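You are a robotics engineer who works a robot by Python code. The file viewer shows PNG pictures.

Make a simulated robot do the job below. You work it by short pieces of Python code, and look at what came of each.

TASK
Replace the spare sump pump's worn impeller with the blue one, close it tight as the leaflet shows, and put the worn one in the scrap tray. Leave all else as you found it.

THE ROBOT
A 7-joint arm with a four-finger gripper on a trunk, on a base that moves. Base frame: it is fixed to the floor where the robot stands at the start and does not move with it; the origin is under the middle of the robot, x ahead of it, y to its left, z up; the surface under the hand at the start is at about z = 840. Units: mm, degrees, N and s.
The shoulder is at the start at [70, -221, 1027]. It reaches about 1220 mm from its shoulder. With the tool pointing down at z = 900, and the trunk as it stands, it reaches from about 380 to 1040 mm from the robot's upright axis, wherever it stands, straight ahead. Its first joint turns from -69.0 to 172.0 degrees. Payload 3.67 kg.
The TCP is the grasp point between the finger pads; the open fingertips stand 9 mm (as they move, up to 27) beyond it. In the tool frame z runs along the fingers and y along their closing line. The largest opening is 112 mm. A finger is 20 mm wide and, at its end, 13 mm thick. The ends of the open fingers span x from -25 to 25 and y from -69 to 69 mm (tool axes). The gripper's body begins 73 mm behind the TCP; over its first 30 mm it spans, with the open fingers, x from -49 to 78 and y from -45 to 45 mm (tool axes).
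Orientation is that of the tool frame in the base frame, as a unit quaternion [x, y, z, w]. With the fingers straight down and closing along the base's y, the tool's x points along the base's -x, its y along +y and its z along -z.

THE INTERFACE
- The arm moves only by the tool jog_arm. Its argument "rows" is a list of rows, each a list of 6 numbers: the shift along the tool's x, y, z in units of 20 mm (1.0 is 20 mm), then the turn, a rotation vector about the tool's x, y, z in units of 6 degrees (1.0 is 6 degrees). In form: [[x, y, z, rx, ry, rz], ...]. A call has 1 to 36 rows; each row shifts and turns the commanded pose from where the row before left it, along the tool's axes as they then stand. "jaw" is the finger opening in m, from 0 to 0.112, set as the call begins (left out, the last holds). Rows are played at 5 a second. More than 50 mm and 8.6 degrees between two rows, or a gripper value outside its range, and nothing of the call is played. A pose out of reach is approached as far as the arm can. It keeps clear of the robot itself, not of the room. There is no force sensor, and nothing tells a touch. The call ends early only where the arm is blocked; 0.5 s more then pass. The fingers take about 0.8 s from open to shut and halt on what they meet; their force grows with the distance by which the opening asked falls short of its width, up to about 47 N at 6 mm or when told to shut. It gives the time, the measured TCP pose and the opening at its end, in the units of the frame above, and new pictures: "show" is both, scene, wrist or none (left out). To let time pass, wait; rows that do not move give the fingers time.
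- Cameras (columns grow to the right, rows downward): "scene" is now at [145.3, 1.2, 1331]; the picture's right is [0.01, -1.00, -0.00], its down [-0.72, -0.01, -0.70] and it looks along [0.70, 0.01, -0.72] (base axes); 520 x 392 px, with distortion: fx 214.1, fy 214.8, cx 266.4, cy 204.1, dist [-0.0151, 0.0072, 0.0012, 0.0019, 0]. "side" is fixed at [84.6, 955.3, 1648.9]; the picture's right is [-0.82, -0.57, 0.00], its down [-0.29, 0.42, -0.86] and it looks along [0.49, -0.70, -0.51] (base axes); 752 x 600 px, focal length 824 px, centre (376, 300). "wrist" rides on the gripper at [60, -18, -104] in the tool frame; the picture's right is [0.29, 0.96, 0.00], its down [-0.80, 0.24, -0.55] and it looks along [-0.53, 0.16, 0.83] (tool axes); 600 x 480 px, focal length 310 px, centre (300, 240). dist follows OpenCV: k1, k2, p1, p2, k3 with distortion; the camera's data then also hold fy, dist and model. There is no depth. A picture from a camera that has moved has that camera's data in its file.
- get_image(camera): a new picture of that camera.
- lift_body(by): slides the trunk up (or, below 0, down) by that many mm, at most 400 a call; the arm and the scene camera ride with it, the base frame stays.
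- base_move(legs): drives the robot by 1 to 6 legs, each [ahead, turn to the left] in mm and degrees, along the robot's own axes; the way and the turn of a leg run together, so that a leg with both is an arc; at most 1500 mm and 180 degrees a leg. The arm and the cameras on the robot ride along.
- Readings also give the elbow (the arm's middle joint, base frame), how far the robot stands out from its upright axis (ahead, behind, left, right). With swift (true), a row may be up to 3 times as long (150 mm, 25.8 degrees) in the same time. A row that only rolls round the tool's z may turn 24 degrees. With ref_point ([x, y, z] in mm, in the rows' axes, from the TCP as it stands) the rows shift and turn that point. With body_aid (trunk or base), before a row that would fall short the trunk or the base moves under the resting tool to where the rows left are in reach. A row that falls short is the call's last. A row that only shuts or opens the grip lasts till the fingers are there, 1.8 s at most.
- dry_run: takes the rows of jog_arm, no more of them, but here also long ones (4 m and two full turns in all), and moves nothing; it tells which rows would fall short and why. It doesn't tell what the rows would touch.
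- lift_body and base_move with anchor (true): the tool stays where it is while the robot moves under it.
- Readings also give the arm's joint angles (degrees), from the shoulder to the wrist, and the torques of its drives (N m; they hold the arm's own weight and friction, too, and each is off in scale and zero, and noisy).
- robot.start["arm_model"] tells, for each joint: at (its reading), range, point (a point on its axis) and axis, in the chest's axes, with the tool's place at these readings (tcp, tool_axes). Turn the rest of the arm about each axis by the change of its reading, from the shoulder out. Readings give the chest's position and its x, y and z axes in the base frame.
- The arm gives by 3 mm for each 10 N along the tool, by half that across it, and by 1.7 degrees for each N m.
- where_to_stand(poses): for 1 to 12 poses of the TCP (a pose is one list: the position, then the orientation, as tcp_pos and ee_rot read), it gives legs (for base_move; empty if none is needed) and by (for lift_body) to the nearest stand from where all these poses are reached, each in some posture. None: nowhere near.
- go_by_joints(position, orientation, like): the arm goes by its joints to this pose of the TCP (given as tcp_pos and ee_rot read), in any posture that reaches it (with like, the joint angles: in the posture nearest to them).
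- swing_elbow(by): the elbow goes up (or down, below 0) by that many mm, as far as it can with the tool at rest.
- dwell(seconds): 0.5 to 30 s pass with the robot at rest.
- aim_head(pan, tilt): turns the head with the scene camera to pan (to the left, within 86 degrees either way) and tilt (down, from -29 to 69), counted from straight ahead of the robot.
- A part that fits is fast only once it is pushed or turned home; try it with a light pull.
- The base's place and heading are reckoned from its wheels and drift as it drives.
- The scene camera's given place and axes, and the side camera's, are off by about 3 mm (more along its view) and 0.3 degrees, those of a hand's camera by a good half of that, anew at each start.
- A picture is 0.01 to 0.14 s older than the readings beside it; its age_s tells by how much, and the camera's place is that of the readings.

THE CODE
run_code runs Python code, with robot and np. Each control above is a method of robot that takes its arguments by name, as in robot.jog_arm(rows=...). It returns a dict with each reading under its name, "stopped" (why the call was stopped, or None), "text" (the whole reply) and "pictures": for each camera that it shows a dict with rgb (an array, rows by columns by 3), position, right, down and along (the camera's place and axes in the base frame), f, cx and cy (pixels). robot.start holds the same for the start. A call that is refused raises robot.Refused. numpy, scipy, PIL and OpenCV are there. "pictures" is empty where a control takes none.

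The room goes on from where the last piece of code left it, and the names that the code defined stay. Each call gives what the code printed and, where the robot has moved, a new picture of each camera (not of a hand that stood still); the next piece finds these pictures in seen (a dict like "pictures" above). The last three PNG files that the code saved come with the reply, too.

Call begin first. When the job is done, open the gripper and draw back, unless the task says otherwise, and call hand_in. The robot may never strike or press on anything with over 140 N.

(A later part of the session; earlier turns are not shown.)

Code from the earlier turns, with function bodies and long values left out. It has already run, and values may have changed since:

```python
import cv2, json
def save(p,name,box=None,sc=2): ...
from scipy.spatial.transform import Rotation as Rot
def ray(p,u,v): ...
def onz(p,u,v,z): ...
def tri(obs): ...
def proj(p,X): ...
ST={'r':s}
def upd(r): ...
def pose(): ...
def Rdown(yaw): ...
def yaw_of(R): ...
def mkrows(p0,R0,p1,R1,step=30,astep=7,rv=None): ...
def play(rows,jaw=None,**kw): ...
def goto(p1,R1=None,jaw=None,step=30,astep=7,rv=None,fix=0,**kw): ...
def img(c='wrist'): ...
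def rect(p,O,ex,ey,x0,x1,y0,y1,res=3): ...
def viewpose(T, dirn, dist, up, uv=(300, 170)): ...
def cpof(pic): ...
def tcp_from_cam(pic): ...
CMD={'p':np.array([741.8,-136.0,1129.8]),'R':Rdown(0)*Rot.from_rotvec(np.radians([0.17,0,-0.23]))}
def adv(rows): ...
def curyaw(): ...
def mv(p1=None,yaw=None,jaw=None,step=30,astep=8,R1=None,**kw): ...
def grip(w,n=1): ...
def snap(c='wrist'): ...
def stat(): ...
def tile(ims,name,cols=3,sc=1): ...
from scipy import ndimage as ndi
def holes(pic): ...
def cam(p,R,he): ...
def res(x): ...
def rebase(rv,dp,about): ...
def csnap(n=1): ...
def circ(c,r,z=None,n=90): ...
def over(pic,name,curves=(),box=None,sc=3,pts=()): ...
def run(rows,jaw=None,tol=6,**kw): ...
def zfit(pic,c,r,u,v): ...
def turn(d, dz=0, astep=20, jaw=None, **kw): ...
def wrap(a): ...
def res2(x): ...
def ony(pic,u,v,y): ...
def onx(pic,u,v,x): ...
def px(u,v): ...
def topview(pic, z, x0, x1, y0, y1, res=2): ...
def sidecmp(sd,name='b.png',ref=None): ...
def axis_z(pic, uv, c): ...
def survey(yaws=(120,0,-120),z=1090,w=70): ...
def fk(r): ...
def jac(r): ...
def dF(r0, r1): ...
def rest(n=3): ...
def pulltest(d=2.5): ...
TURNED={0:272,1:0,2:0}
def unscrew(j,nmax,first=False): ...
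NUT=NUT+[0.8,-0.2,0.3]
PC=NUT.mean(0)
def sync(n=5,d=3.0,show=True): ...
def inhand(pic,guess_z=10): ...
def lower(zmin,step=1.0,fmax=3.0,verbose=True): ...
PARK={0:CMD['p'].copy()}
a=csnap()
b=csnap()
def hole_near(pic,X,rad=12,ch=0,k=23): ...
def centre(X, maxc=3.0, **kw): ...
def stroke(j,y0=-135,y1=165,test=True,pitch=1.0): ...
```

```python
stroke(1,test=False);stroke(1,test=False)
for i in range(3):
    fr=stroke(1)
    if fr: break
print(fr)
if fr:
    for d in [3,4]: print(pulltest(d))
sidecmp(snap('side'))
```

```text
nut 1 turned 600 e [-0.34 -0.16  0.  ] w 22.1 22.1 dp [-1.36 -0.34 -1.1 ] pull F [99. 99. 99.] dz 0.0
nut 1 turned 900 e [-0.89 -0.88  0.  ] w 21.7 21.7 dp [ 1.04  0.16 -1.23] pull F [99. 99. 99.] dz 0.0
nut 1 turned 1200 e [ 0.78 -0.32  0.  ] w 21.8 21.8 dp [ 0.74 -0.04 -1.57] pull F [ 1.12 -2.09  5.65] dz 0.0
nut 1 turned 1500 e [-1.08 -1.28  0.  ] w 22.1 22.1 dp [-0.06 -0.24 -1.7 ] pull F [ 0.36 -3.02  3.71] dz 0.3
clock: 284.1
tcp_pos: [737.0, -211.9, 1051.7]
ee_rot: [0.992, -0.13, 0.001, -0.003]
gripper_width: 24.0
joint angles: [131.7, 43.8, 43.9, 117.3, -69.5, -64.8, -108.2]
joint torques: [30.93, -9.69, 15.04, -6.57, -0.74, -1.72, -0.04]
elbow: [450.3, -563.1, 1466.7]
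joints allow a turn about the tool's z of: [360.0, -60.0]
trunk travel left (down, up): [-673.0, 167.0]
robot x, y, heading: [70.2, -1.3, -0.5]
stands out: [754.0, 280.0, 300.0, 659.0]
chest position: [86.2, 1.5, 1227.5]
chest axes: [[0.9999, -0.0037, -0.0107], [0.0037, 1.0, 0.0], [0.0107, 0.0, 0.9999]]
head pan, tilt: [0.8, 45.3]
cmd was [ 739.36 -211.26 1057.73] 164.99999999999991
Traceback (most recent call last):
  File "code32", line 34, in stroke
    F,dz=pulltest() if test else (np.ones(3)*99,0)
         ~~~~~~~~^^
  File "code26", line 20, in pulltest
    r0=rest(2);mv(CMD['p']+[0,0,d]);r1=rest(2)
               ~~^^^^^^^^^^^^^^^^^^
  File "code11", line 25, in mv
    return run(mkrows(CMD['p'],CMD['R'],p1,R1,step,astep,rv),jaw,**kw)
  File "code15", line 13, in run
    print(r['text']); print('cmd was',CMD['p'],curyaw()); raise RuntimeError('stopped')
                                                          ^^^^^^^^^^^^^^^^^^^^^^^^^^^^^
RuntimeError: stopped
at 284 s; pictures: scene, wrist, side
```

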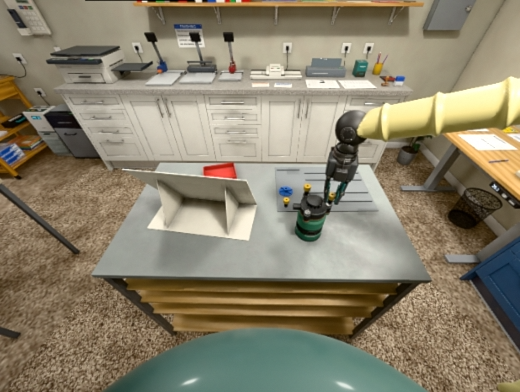

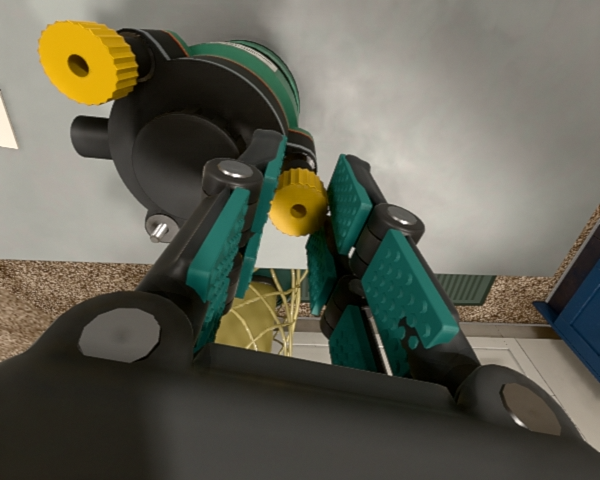

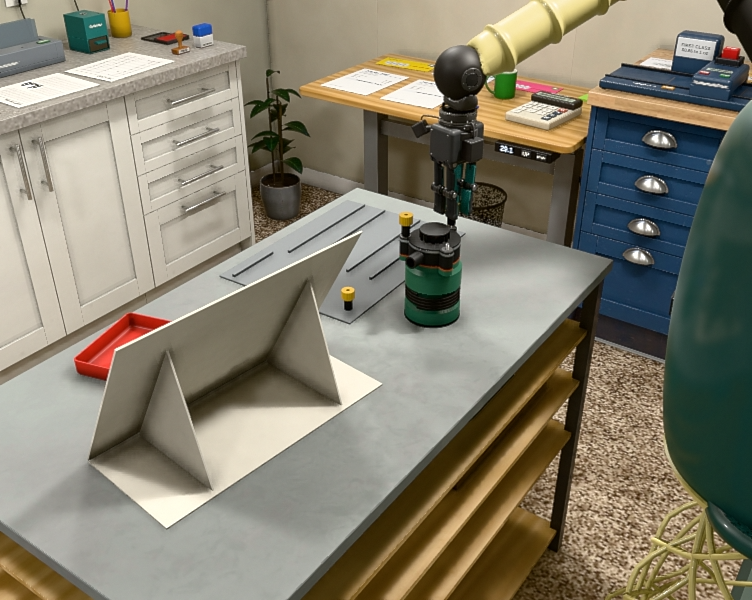

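```python
mv(CMD['p']-[0,0,3.5]);stat();grip(36,2);stat()
a=csnap();print(centre(NUT[1]+[0,0,3]))
mv(CMD['p']+[0,0,30]);sync(4,2)
o,pics=survey((120,30,-60,-135),z=1095,w=100)
sidecmp(snap('side'))
tile([over(x,None,[circ(n,12.5) for n in NUT],box=(150,20,450,300),sc=2) for x in pics],'a.png',2)
```

```text
t 284.6 cmd [ 739.36 -211.26 1054.23] yaw 165.0 dp [-3.26 -0.04 -2.43] drot [ 0.29 -0.18  0.07] w 24.0 q7 -108.2 tau [30.23, -10.08, 14.01, -7.08, -0.87, -1.63, 0.02]
t 285.4 cmd [ 739.36 -211.26 1054.23] yaw 165.0 dp [-1.56 -2.34 -4.13] drot [ 0.19 -0.05 -0.17] w 35.6 q7 -108.1 tau [28.83, -12.21, 14.78, -4.49, 0.13, -0.36, 0.08]
[-1.3   1.69  0.  ]
sync [-0.5  -1.59 -4.37] sd [0.49 0.58 0.37] rot [ 0.17  0.03 -0.2 ]
1 4 [ 0.21 -0.23  4.02] [0.46 0.75 0.47 0.77]
2 4 [-0.43  0.19 -0.07] [0.69 1.12 0.33 0.98]
at 296 s; pictures: scene, wrist, side, b.png, a.png
```

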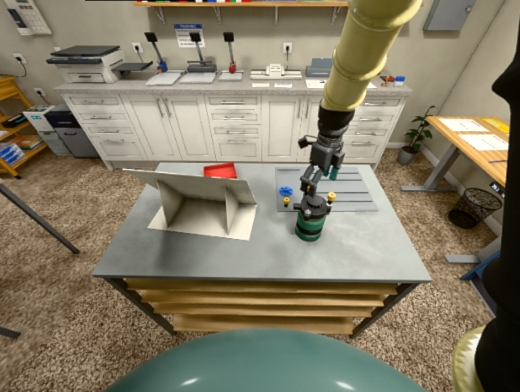

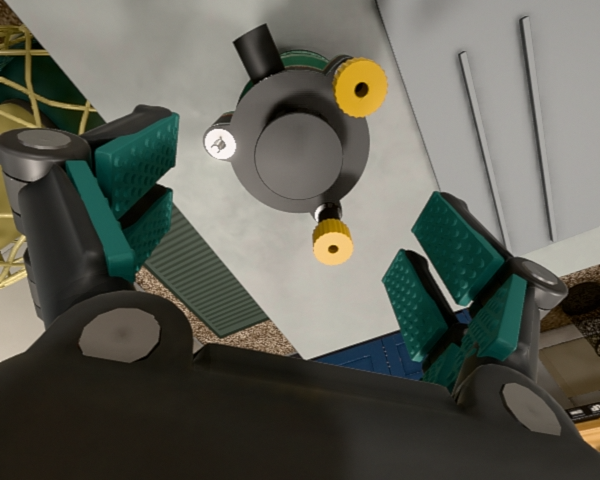

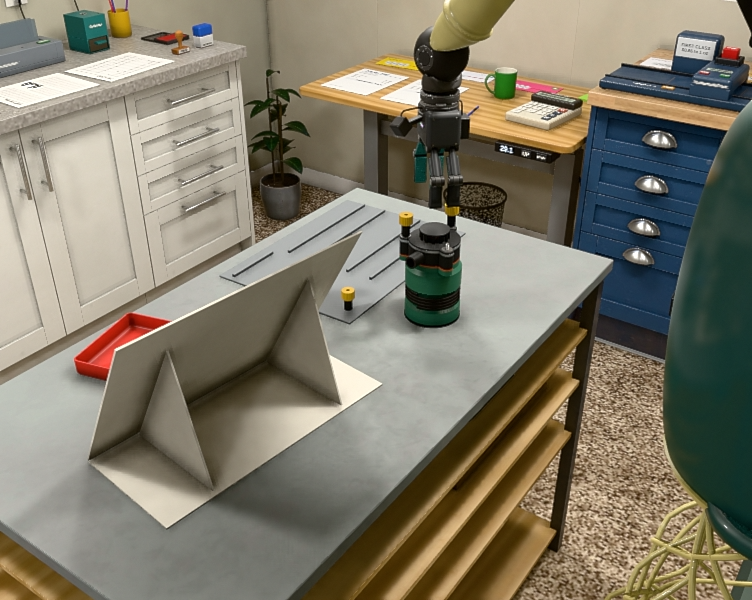

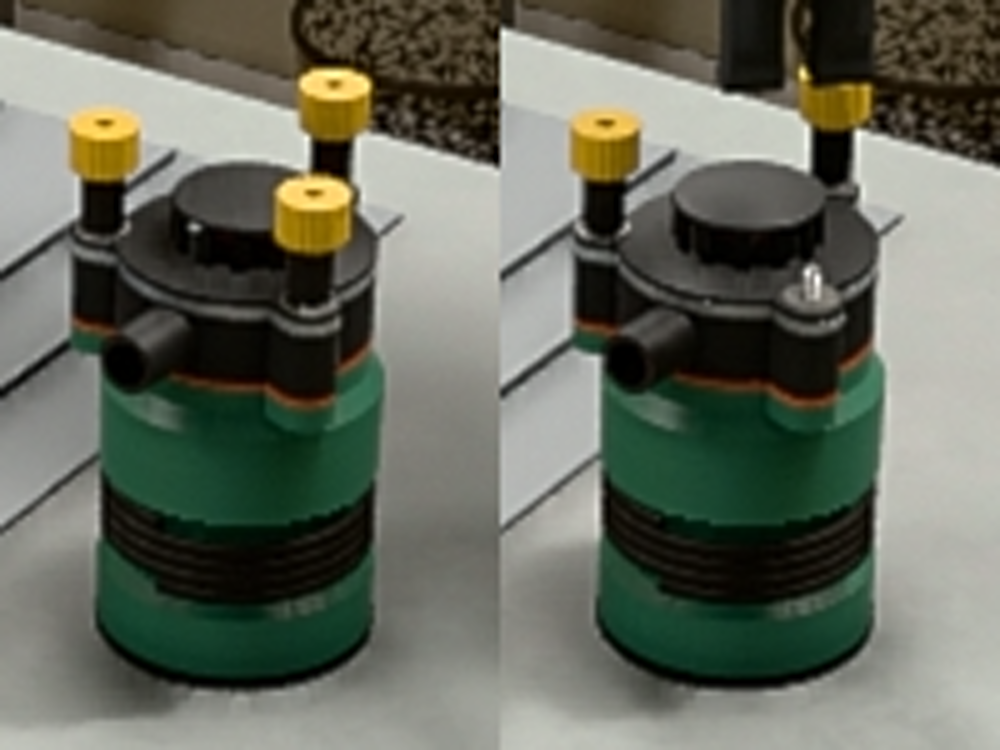

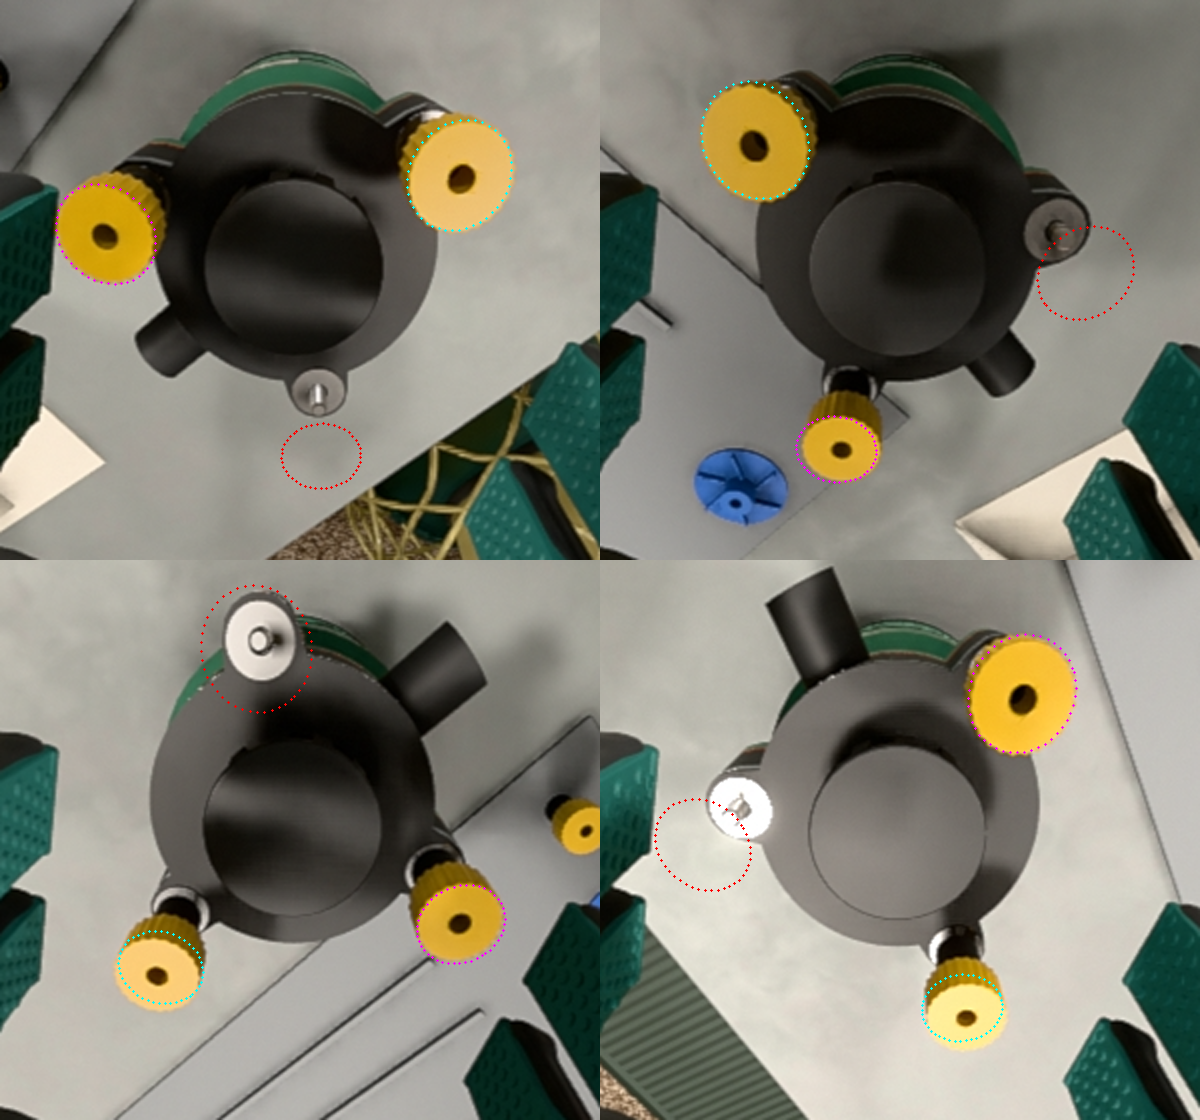

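```python
def meas():
    pic=snap();return (pic['tcp']+tcp_from_cam(pic)[0])/2-CMD['p']
print(meas())
run([[0,0,-0.004,0,0,0]]*36);print('tiny z',meas())
run([[0,0,-0.004,0,0,0]]*36);print('tiny z',meas())
for i in range(2):
    run([[0,0,-0.004,0,0,-2]]*18+[[0,0,-0.004,0,0,2]]*18);print('tiny z+roll',meas())
for i in range(2):
    run([[0,0,0,0,0,-2.5]]*20);run([[0,0,0,0,0,300/13/6]]*13);print('roll',meas())
```

```text
[-0.06  0.6  -0.29]
tiny z [-1.01 -0.62  1.69]
tiny z [-0.38 -0.04  0.81]
tiny z+roll [-0.36 -0.11  2.5 ]
tiny z+roll [-0.95  0.17  3.92]
roll [-0.28 -0.41  2.31]
roll [-0.   -0.8   1.92]
at 341 s; pictures: scene, wrist, side
```

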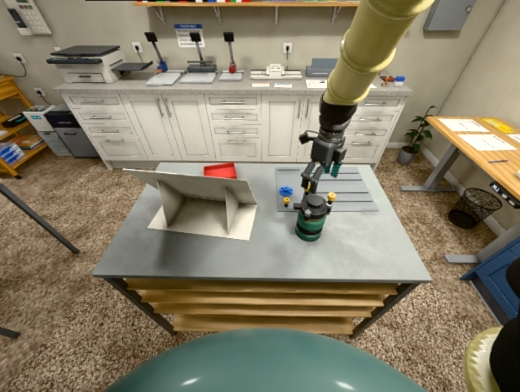

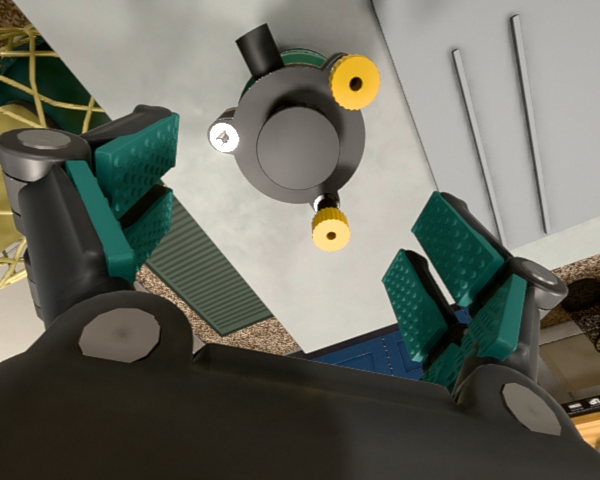

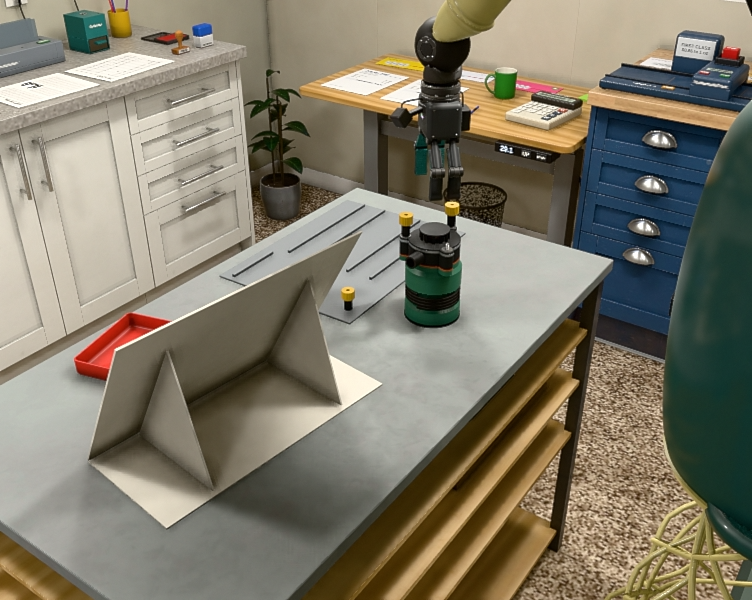

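```python
def mkrows(p0,R0,p1,R1,step=30,astep=7,rv=None):
    p0=np.array(p0,float);p1=np.array(p1,float)
    if rv is None: rv=(R0.inv()*R1).as_rotvec()
    n=int(max(1,np.ceil(np.linalg.norm(p1-p0)/step-1e-6),np.ceil(np.degrees(np.linalg.norm(rv))/astep-1e-6)))
    rows=[];R=R0;cum=np.round(np.outer(np.arange(n+1)/n,p1-p0),1)
    for i in range(n):
        d=R.inv().apply(cum[i+1]-cum[i])
        rows.append(list(d/20)+list(np.degrees(rv/n)/6))
        R=R*Rot.from_rotvec(rv/n)
    return [[float(x) for x in r] for r in rows]
def turn(d,dz=0,astep=20,jaw=None,**kw):  # CCW from above positive
    n=max(1,int(np.ceil(abs(d)/astep-1e-6)));cum=np.round(np.arange(n+1)/n*dz,1)
    return run([[0,0,float(-(cum[i+1]-cum[i])/20),0,0,float(-d/6/n)] for i in range(n)],jaw,**kw)
turn(-30-curyaw());sync(5,-2);mv(None,-30)
top=NUT[1]+[0,0,4.0]
grip(36,1);mv([top[0],top[1],1085]);mv([top[0],top[1],top[2]+11.3],step=10);grip(36,2)
for i in range(2):
    e=centre(top);print(e)
    CMD['p']=CMD['p']-e;mv([top[0],top[1],top[2]+11.3]);grip(36,1)
print(centre(top))
r0=rest(2);grip(0,2);r1=rest(2);print(dF(r0,r1));stat()
turn(40,dz=0.5,astep=10);print(dF(r0,rest(2)))
for d in [2,2,3]:
    F,dz=pulltest(d);print(F,dz)
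    if F[2]>3.5: break
```

```text
sync [ 0.27 -0.24  2.72] sd [1.08 0.89 0.56] rot [ 0.04 -0.18 -0.06]
[1.72 0.45 0.  ]
[-0.42 -0.24  0.  ]
[ 0.2  -0.07  0.  ]
[-0.13 -0.87  0.21  0.15  0.    0.03]
t 353.6 cmd [ 739.37 -211.3  1054.24] yaw -30.0 dp [ 0.33 -0.1  -0.14] drot [ 0.09  0.33 -0.13] w 22.1 q7 59.4 tau [29.02, -4.62, 6.48, -8.48, 0.21, -0.43, -0.08]
[ 0.45  4.27  0.3  -1.01 -0.07  0.01]
[-0.41  0.78  0.16 -0.09 -0.09 -0.  ] 1.5
[ 0.24 -0.57  0.12  0.2   0.17 -0.  ] 3.0
[ 0.76 -0.08 -0.17  0.    0.24 -0.02] 1.5
at 361 s; pictures: scene, wrist, side
```

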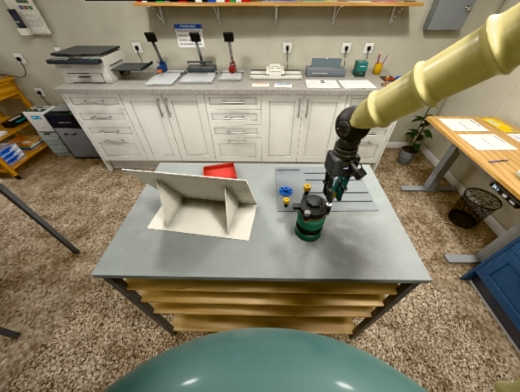

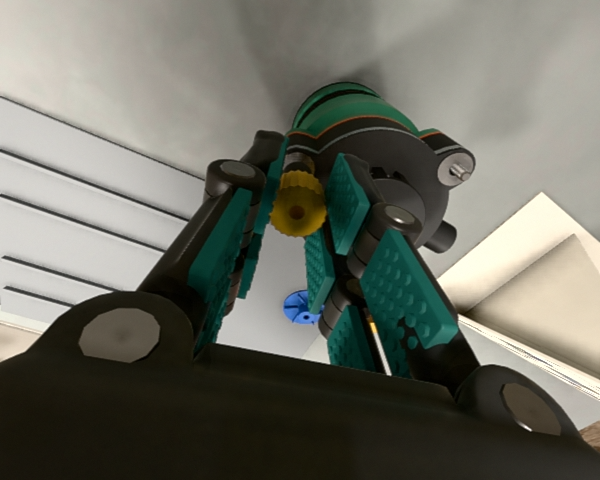

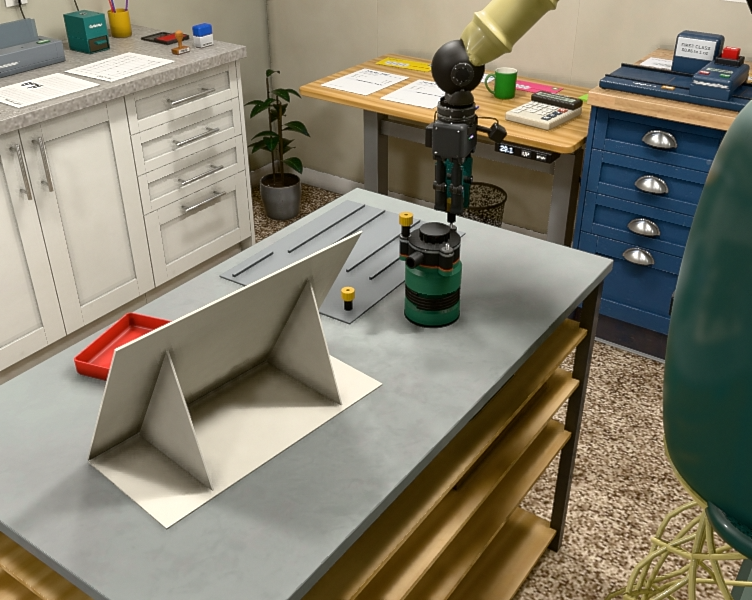

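```python
def park_nut(j,xy):
    mv(CMD['p']*[1,1,0]+[0,0,1110],step=15)
    turn(-curyaw());mv([xy[0],xy[1],1090],0);mv([xy[0],xy[1],920]);a=csnap();zt,miss,_=inhand(a);print('in hand',zt,miss)
    zc=886.3+zt
    mv([xy[0],xy[1],zc+4],step=10)
    ok=lower(zc-5)
    if not ok: print('no contact');return
    mv(CMD['p']+[0,0,1.3]);grip(24,2);grip(38,2)
    mv(CMD['p']+[0,0,30],step=10);grip(38,1);a=csnap()
    X=np.array([xy[0],xy[1],886.3]);uv=hole_near(a,X);PARK[j]=onz(a,*uv,886.3);print(PARK[j])
    save(over(a,None,[circ(X,12.5)],box=(180,60,420,300),sc=3),'a.png',sc=1)
    mv(CMD['p']*[1,1,0]+[0,0,1090])
park_nut(1,(945,-160))
```

```text
in hand 11.089894927006739 [0.04 0.15]
  z 900.3 meas 900.4 F [ 1.31  0.72 -1.46]
  z 899.3 meas 898.6 F [-0.33  0.37 -0.34]
  z 898.3 meas 898.6 F [ 0.6   1.   -0.56]
  z 897.3 meas 897.0 F [-1.07  0.44 -0.84]
  z 896.3 meas 897.0 F [-0.03  0.83 -2.73]
  z 895.3 meas 897.0 F [ 0.85  0.57 -4.75]
[ 944.78 -160.    886.3 ]
at 377 s; pictures: scene, wrist, side, a.png
```

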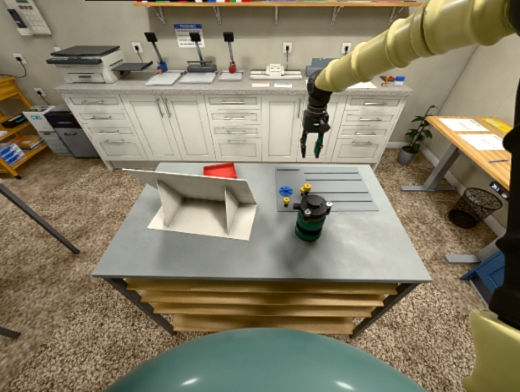

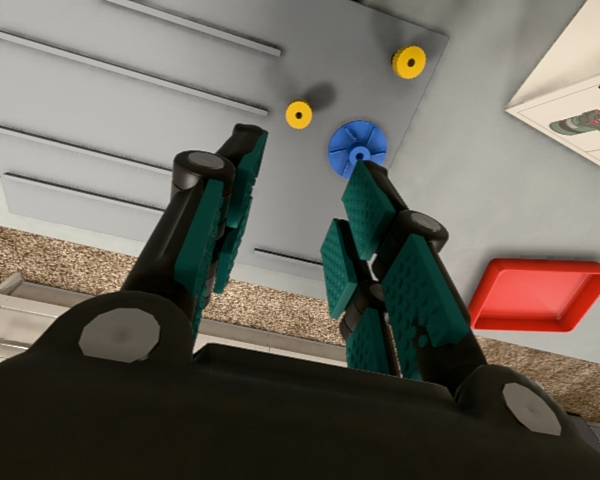

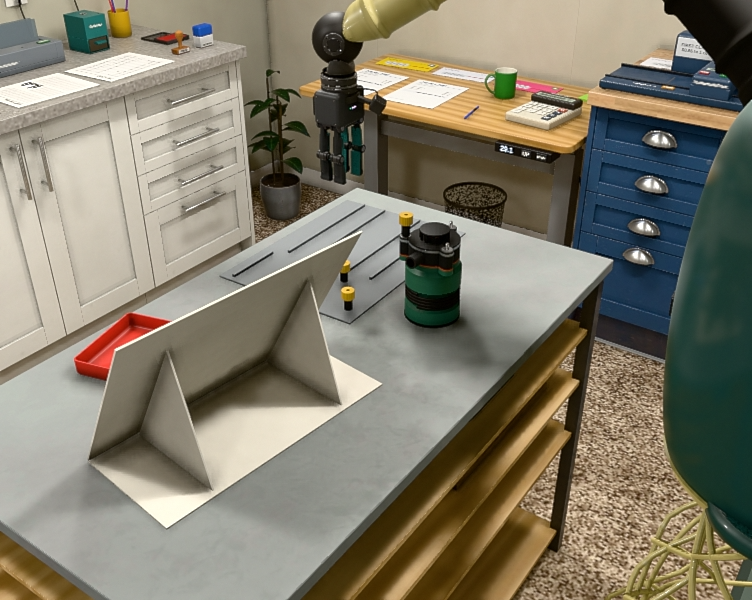

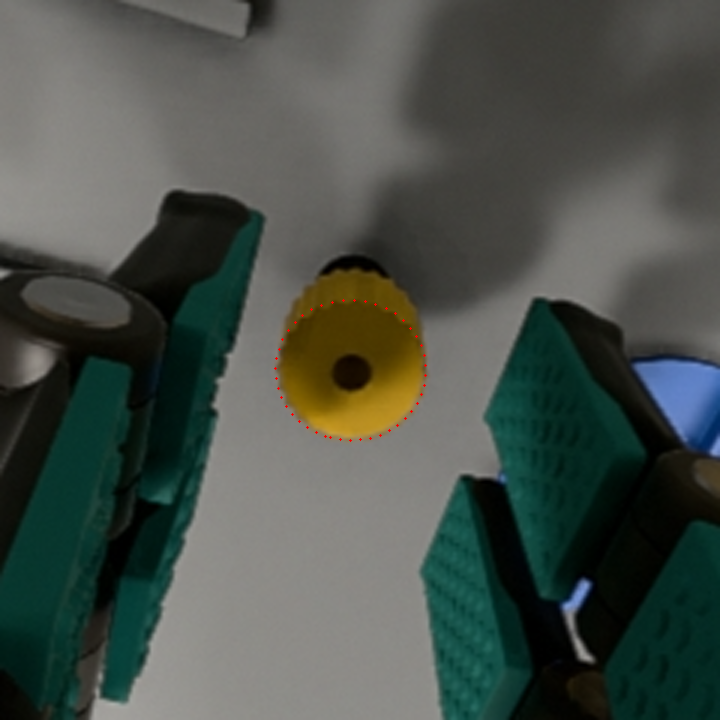

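```python
def locate(X,z,yaws=(100,-15,-135),w=40,**kw):
    obs=[];mv([X[0],X[1],z],jaw=w)
    for yw in yaws:
        turn(yw-curyaw());grip(w,1);c=csnap();uv=hole_near(c,X,**kw)
        if uv: obs.append((c,*uv))
    Y,e=tri(obs);print('located',Y,Y-X,e);return Y
def stroke2(top,y0=-135,y1=165,dz=0.83,wopen=36,off=11.3):
    grip(wopen,1)
    if abs(curyaw()-y0)>1: turn(y0-curyaw(),astep=23)
    mv([top[0],top[1],top[2]+off],step=10);grip(wopen,1)
    grip(0,2);w=ST['r']['gripper_width']
    turn(y1-y0,dz=dz,astep=15)
    r=ST['r'];dp=np.array(r['tcp_pos'])-CMD['p']
    print('stroke w',w,r['gripper_width'],'dp',dp,'tau',r['joint torques'])
mv([NUT[2,0],NUT[2,1],1090]);sync(4,-2);mv(None,0)
Y=locate(NUT[2],1072)
for i in range(5): stroke2(Y+[0,0,0.83*i])
print(pulltest(2));sidecmp(snap('side'))
```

```text
sync [ 1.12  0.21 -0.2 ] sd [0.79 0.96 0.78] rot [-0.1   0.35  0.24]
located [ 788.08 -137.1  1040.21] [-1.02  0.5   1.25] [0.11 0.11]
stroke w 21.9 21.9 dp [ 0.31 -1.31  0.66] tau [33.3, -7.25, 16.89, -3.37, 0.98, -0.23, -0.07]
stroke w 22.1 22.1 dp [-0.19 -0.41  0.06] tau [32.54, -6.75, 16.69, -3.62, 0.73, -0.1, 0.0]
stroke w 22.0 22.0 dp [-0.59 -0.41  1.96] tau [31.51, -3.63, 13.68, -4.29, 0.45, -1.49, -0.06]
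stroke w 22.4 22.4 dp [-0.49 -0.51  0.26] tau [33.31, -4.84, 15.7, -4.39, 0.38, -1.38, -0.08]
stroke w 21.9 21.9 dp [-0.59 -1.41  0.16] tau [33.72, -5.22, 15.74, -4.84, 0.23, -1.14, -0.07]
(array([-0.99,  1.73, -0.51,  0.03, -0.02,  0.02]), 1.599999999999909)
at 438 s; pictures: scene, wrist, side, b.png
```

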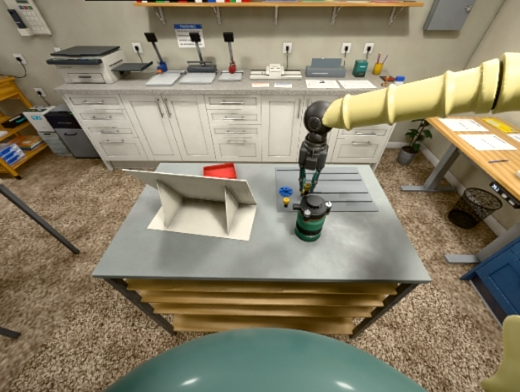

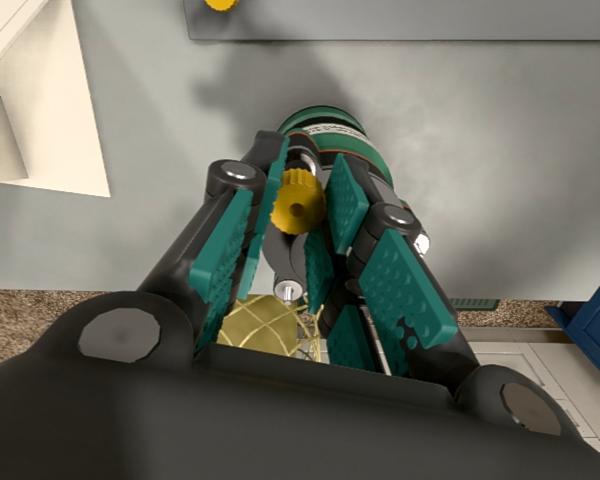

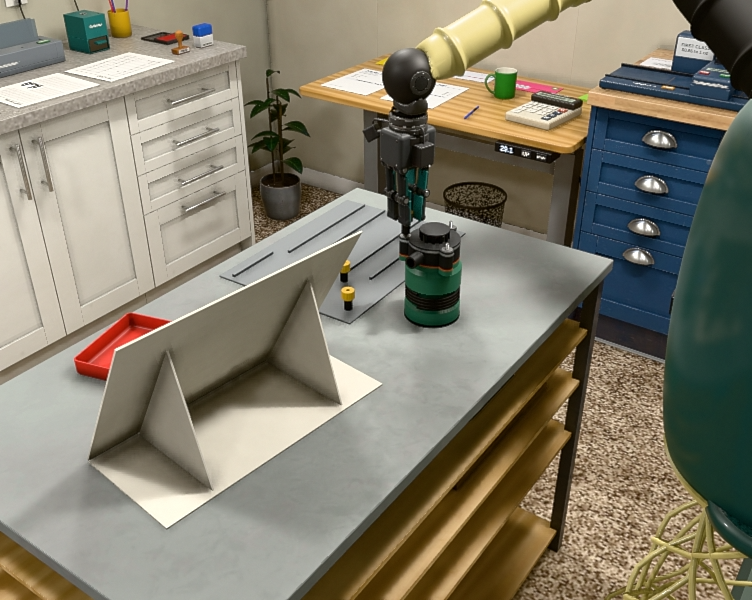

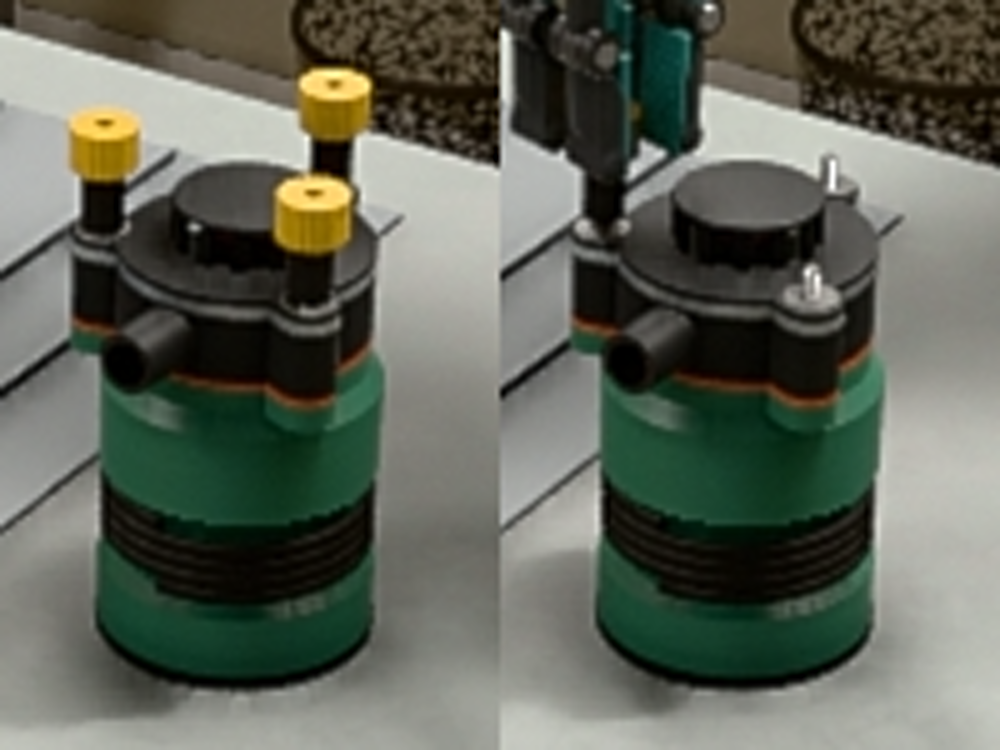

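```python
ok=True
for d in [2,2,3,3]:
    F,dz=pulltest(d);print(F,dz)
    if F[2]>3.5: ok=False;break
if ok: park_nut(2,(1025,-160))
sidecmp(snap('side'))
```

```text
[-0.83 -1.37  0.77  0.14 -0.06 -0.02] 1.5
[ 2.32  1.01 -1.04 -0.12  0.04  0.01] 2.7000000000000455
[ 0.52  0.43 -0.07 -0.01  0.03 -0.04] 4.0
[ 0.01  0.65 -0.36 -0.08 -0.07 -0.05] 2.3999999999998636
in hand 13.203001207638323 [0.06 0.2 ]
  z 902.5 meas 903.8 F [-0.14 -0.18  0.16]
  z 901.5 meas 903.3 F [-0.18  0.56  0.97]
  z 900.5 meas 901.9 F [-0.5   0.15  0.38]
  z 899.5 meas 901.9 F [ 0.11 -0.11  0.  ]
  z 898.5 meas 899.7 F [ 1.13 -0.47  0.17]
  z 897.5 meas 897.9 F [-0.45  0.68 -0.68]
  z 896.5 meas 897.9 F [-0.07 -0.57 -1.35]
  z 895.5 meas 897.9 F [ 0.94 -0.54 -3.28]
[1023.25 -160.11  886.3 ]
at 466 s; pictures: scene, wrist, side, a.png, b.png
```

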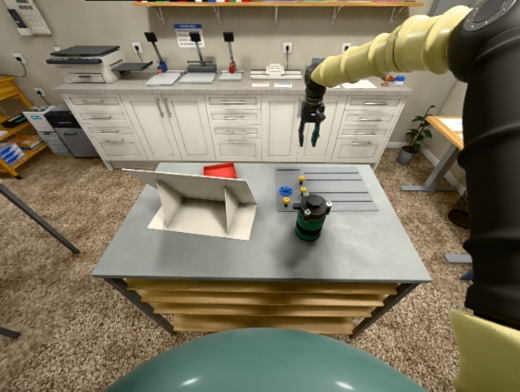

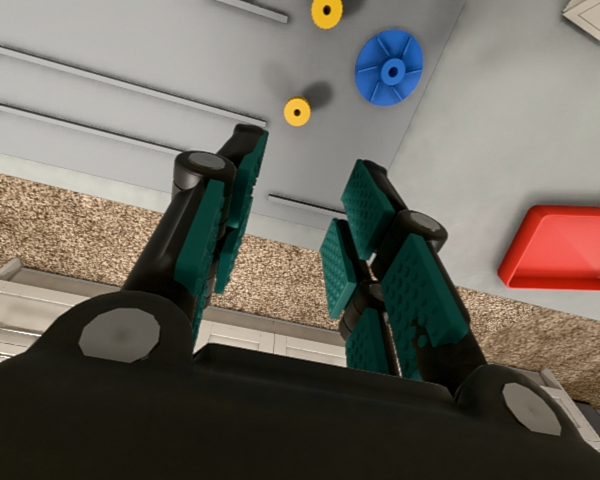

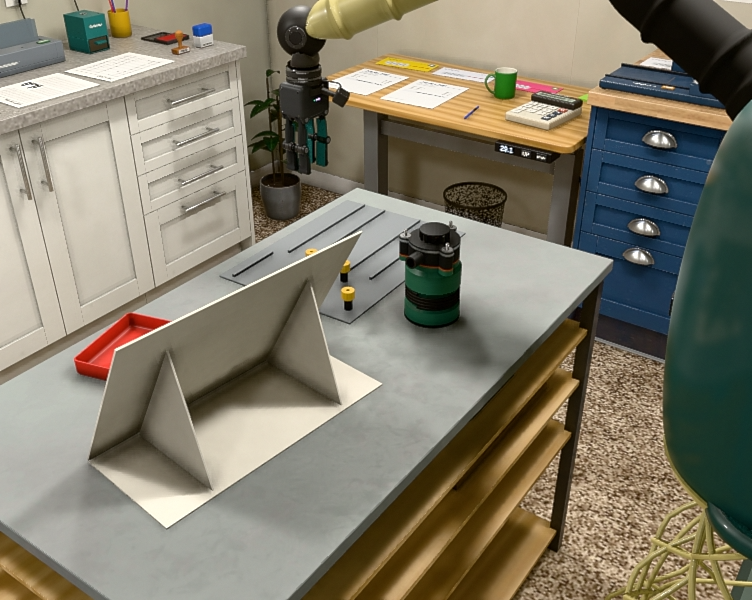

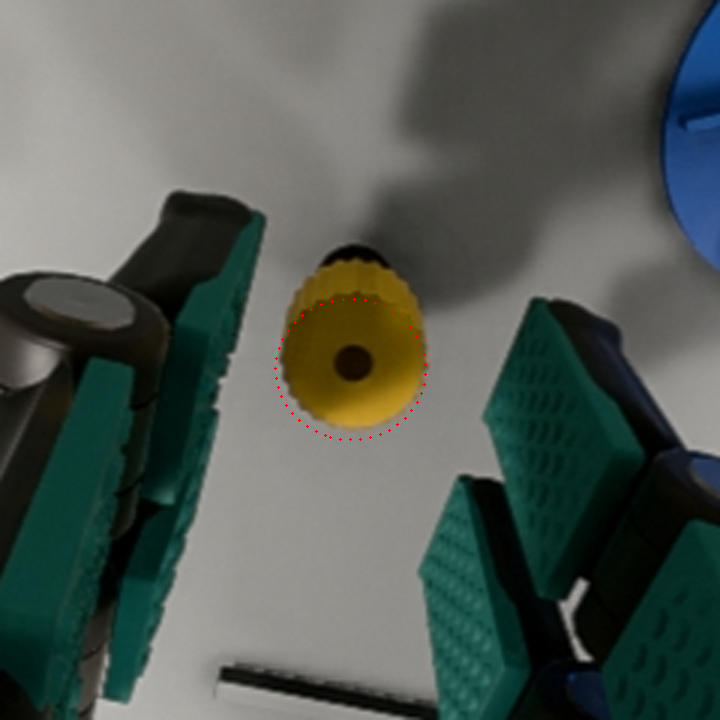

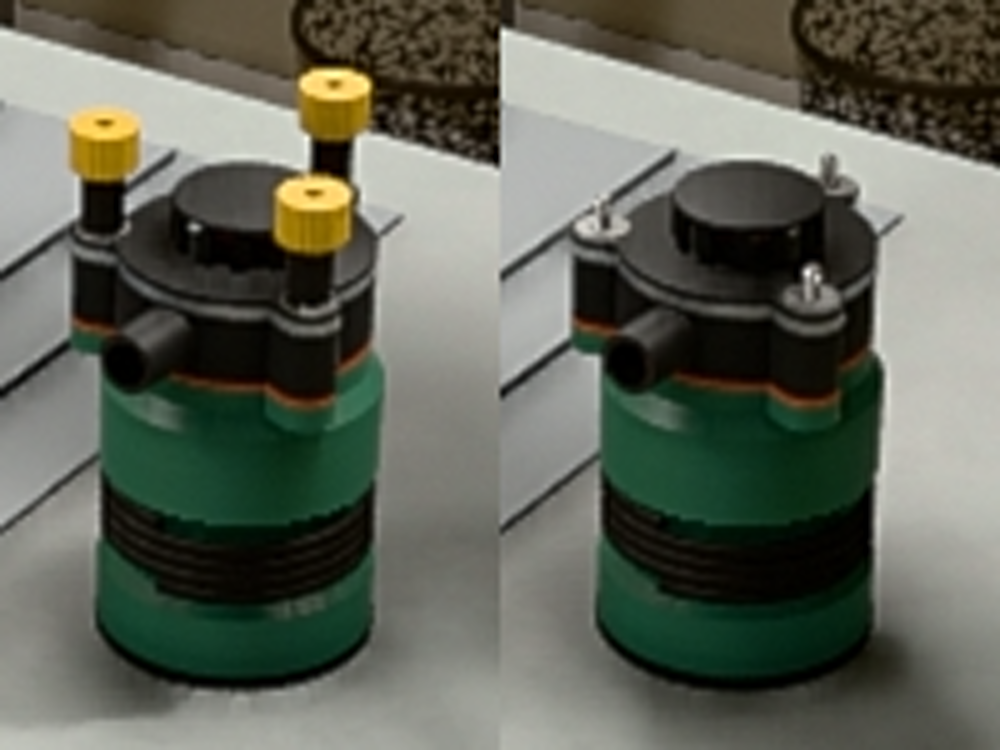

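```python
mv([PC[0],PC[1],1090],0,jaw=112);sync(6,-3);mv([PC[0],PC[1],1045],0)
CV=[]
for yw in [-124.1,-4.1,115.9,-4.1]:
    turn(yw-curyaw());grip(112,2);CV.append(csnap());stat()
def tv(pic,z,c=None,h=70,res=5):
    c=PC if c is None else c
    return topview(pic,z,c[0]-h,c[0]+h,c[1]-h,c[1]+h,res)
def tvo(pic,z,c=None,h=70,res=5,circles=()):
    c=PC if c is None else c
    im=tv(pic,z,c,h,res).copy()
    for X,r in circles:
        for q in circ(X,r,0,n=int(8+r*2.5)):
            cv2.circle(im,(int(round((c[1]+h-q[1])*res)),int(round((c[0]+h-q[0])*res))),1,(255,0,0),-1)
    return im
tile([tvo(c,998.5,res=4.5,circles=[(n,9) for n in NUT]+[(PC,46)]) for c in CV],'a.png',2)
save(CV[-1],'b.png',(150,50,470,320),4)
```

```text
sync [-0.22  0.43 -0.33] sd [0.51 0.68 0.75] rot [ 0.31 -0.21 -0.19]
t 474.4 cmd [ 742.97 -160.16 1045.01] yaw -124.1 dp [-1.67 -1.64  0.69] drot [-0.26  0.25 -0.26] w 112.0 q7 128.1 tau [29.65, 7.22, 0.59, -9.07, 0.11, -0.21, -0.07]
t 476.7 cmd [ 742.97 -160.16 1045.01] yaw -4.1 dp [-1.37 -0.64  1.29] drot [-0.58 -0.09 -0.26] w 112.0 q7 47.9 tau [30.44, -3.97, 8.76, -8.23, 0.29, -0.2, -0.06]
t 479.0 cmd [ 742.97 -160.16 1045.01] yaw 115.9 dp [-1.67 -0.34  0.09] drot [-0.47 -0.11 -0.17] w 112.0 q7 -56.4 tau [31.0, -7.96, 14.71, -6.08, 0.24, -0.18, -0.01]
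t 481.2 cmd [ 742.97 -160.16 1045.01] yaw -4.1 dp [-0.87 -1.94  1.29] drot [-0.34  0.13  0.09] w 112.0 q7 47.7 tau [29.38, -3.57, 9.06, -8.21, 0.21, -0.38, -0.08]
at 481 s; pictures: scene, wrist, side, a.png, b.png
```

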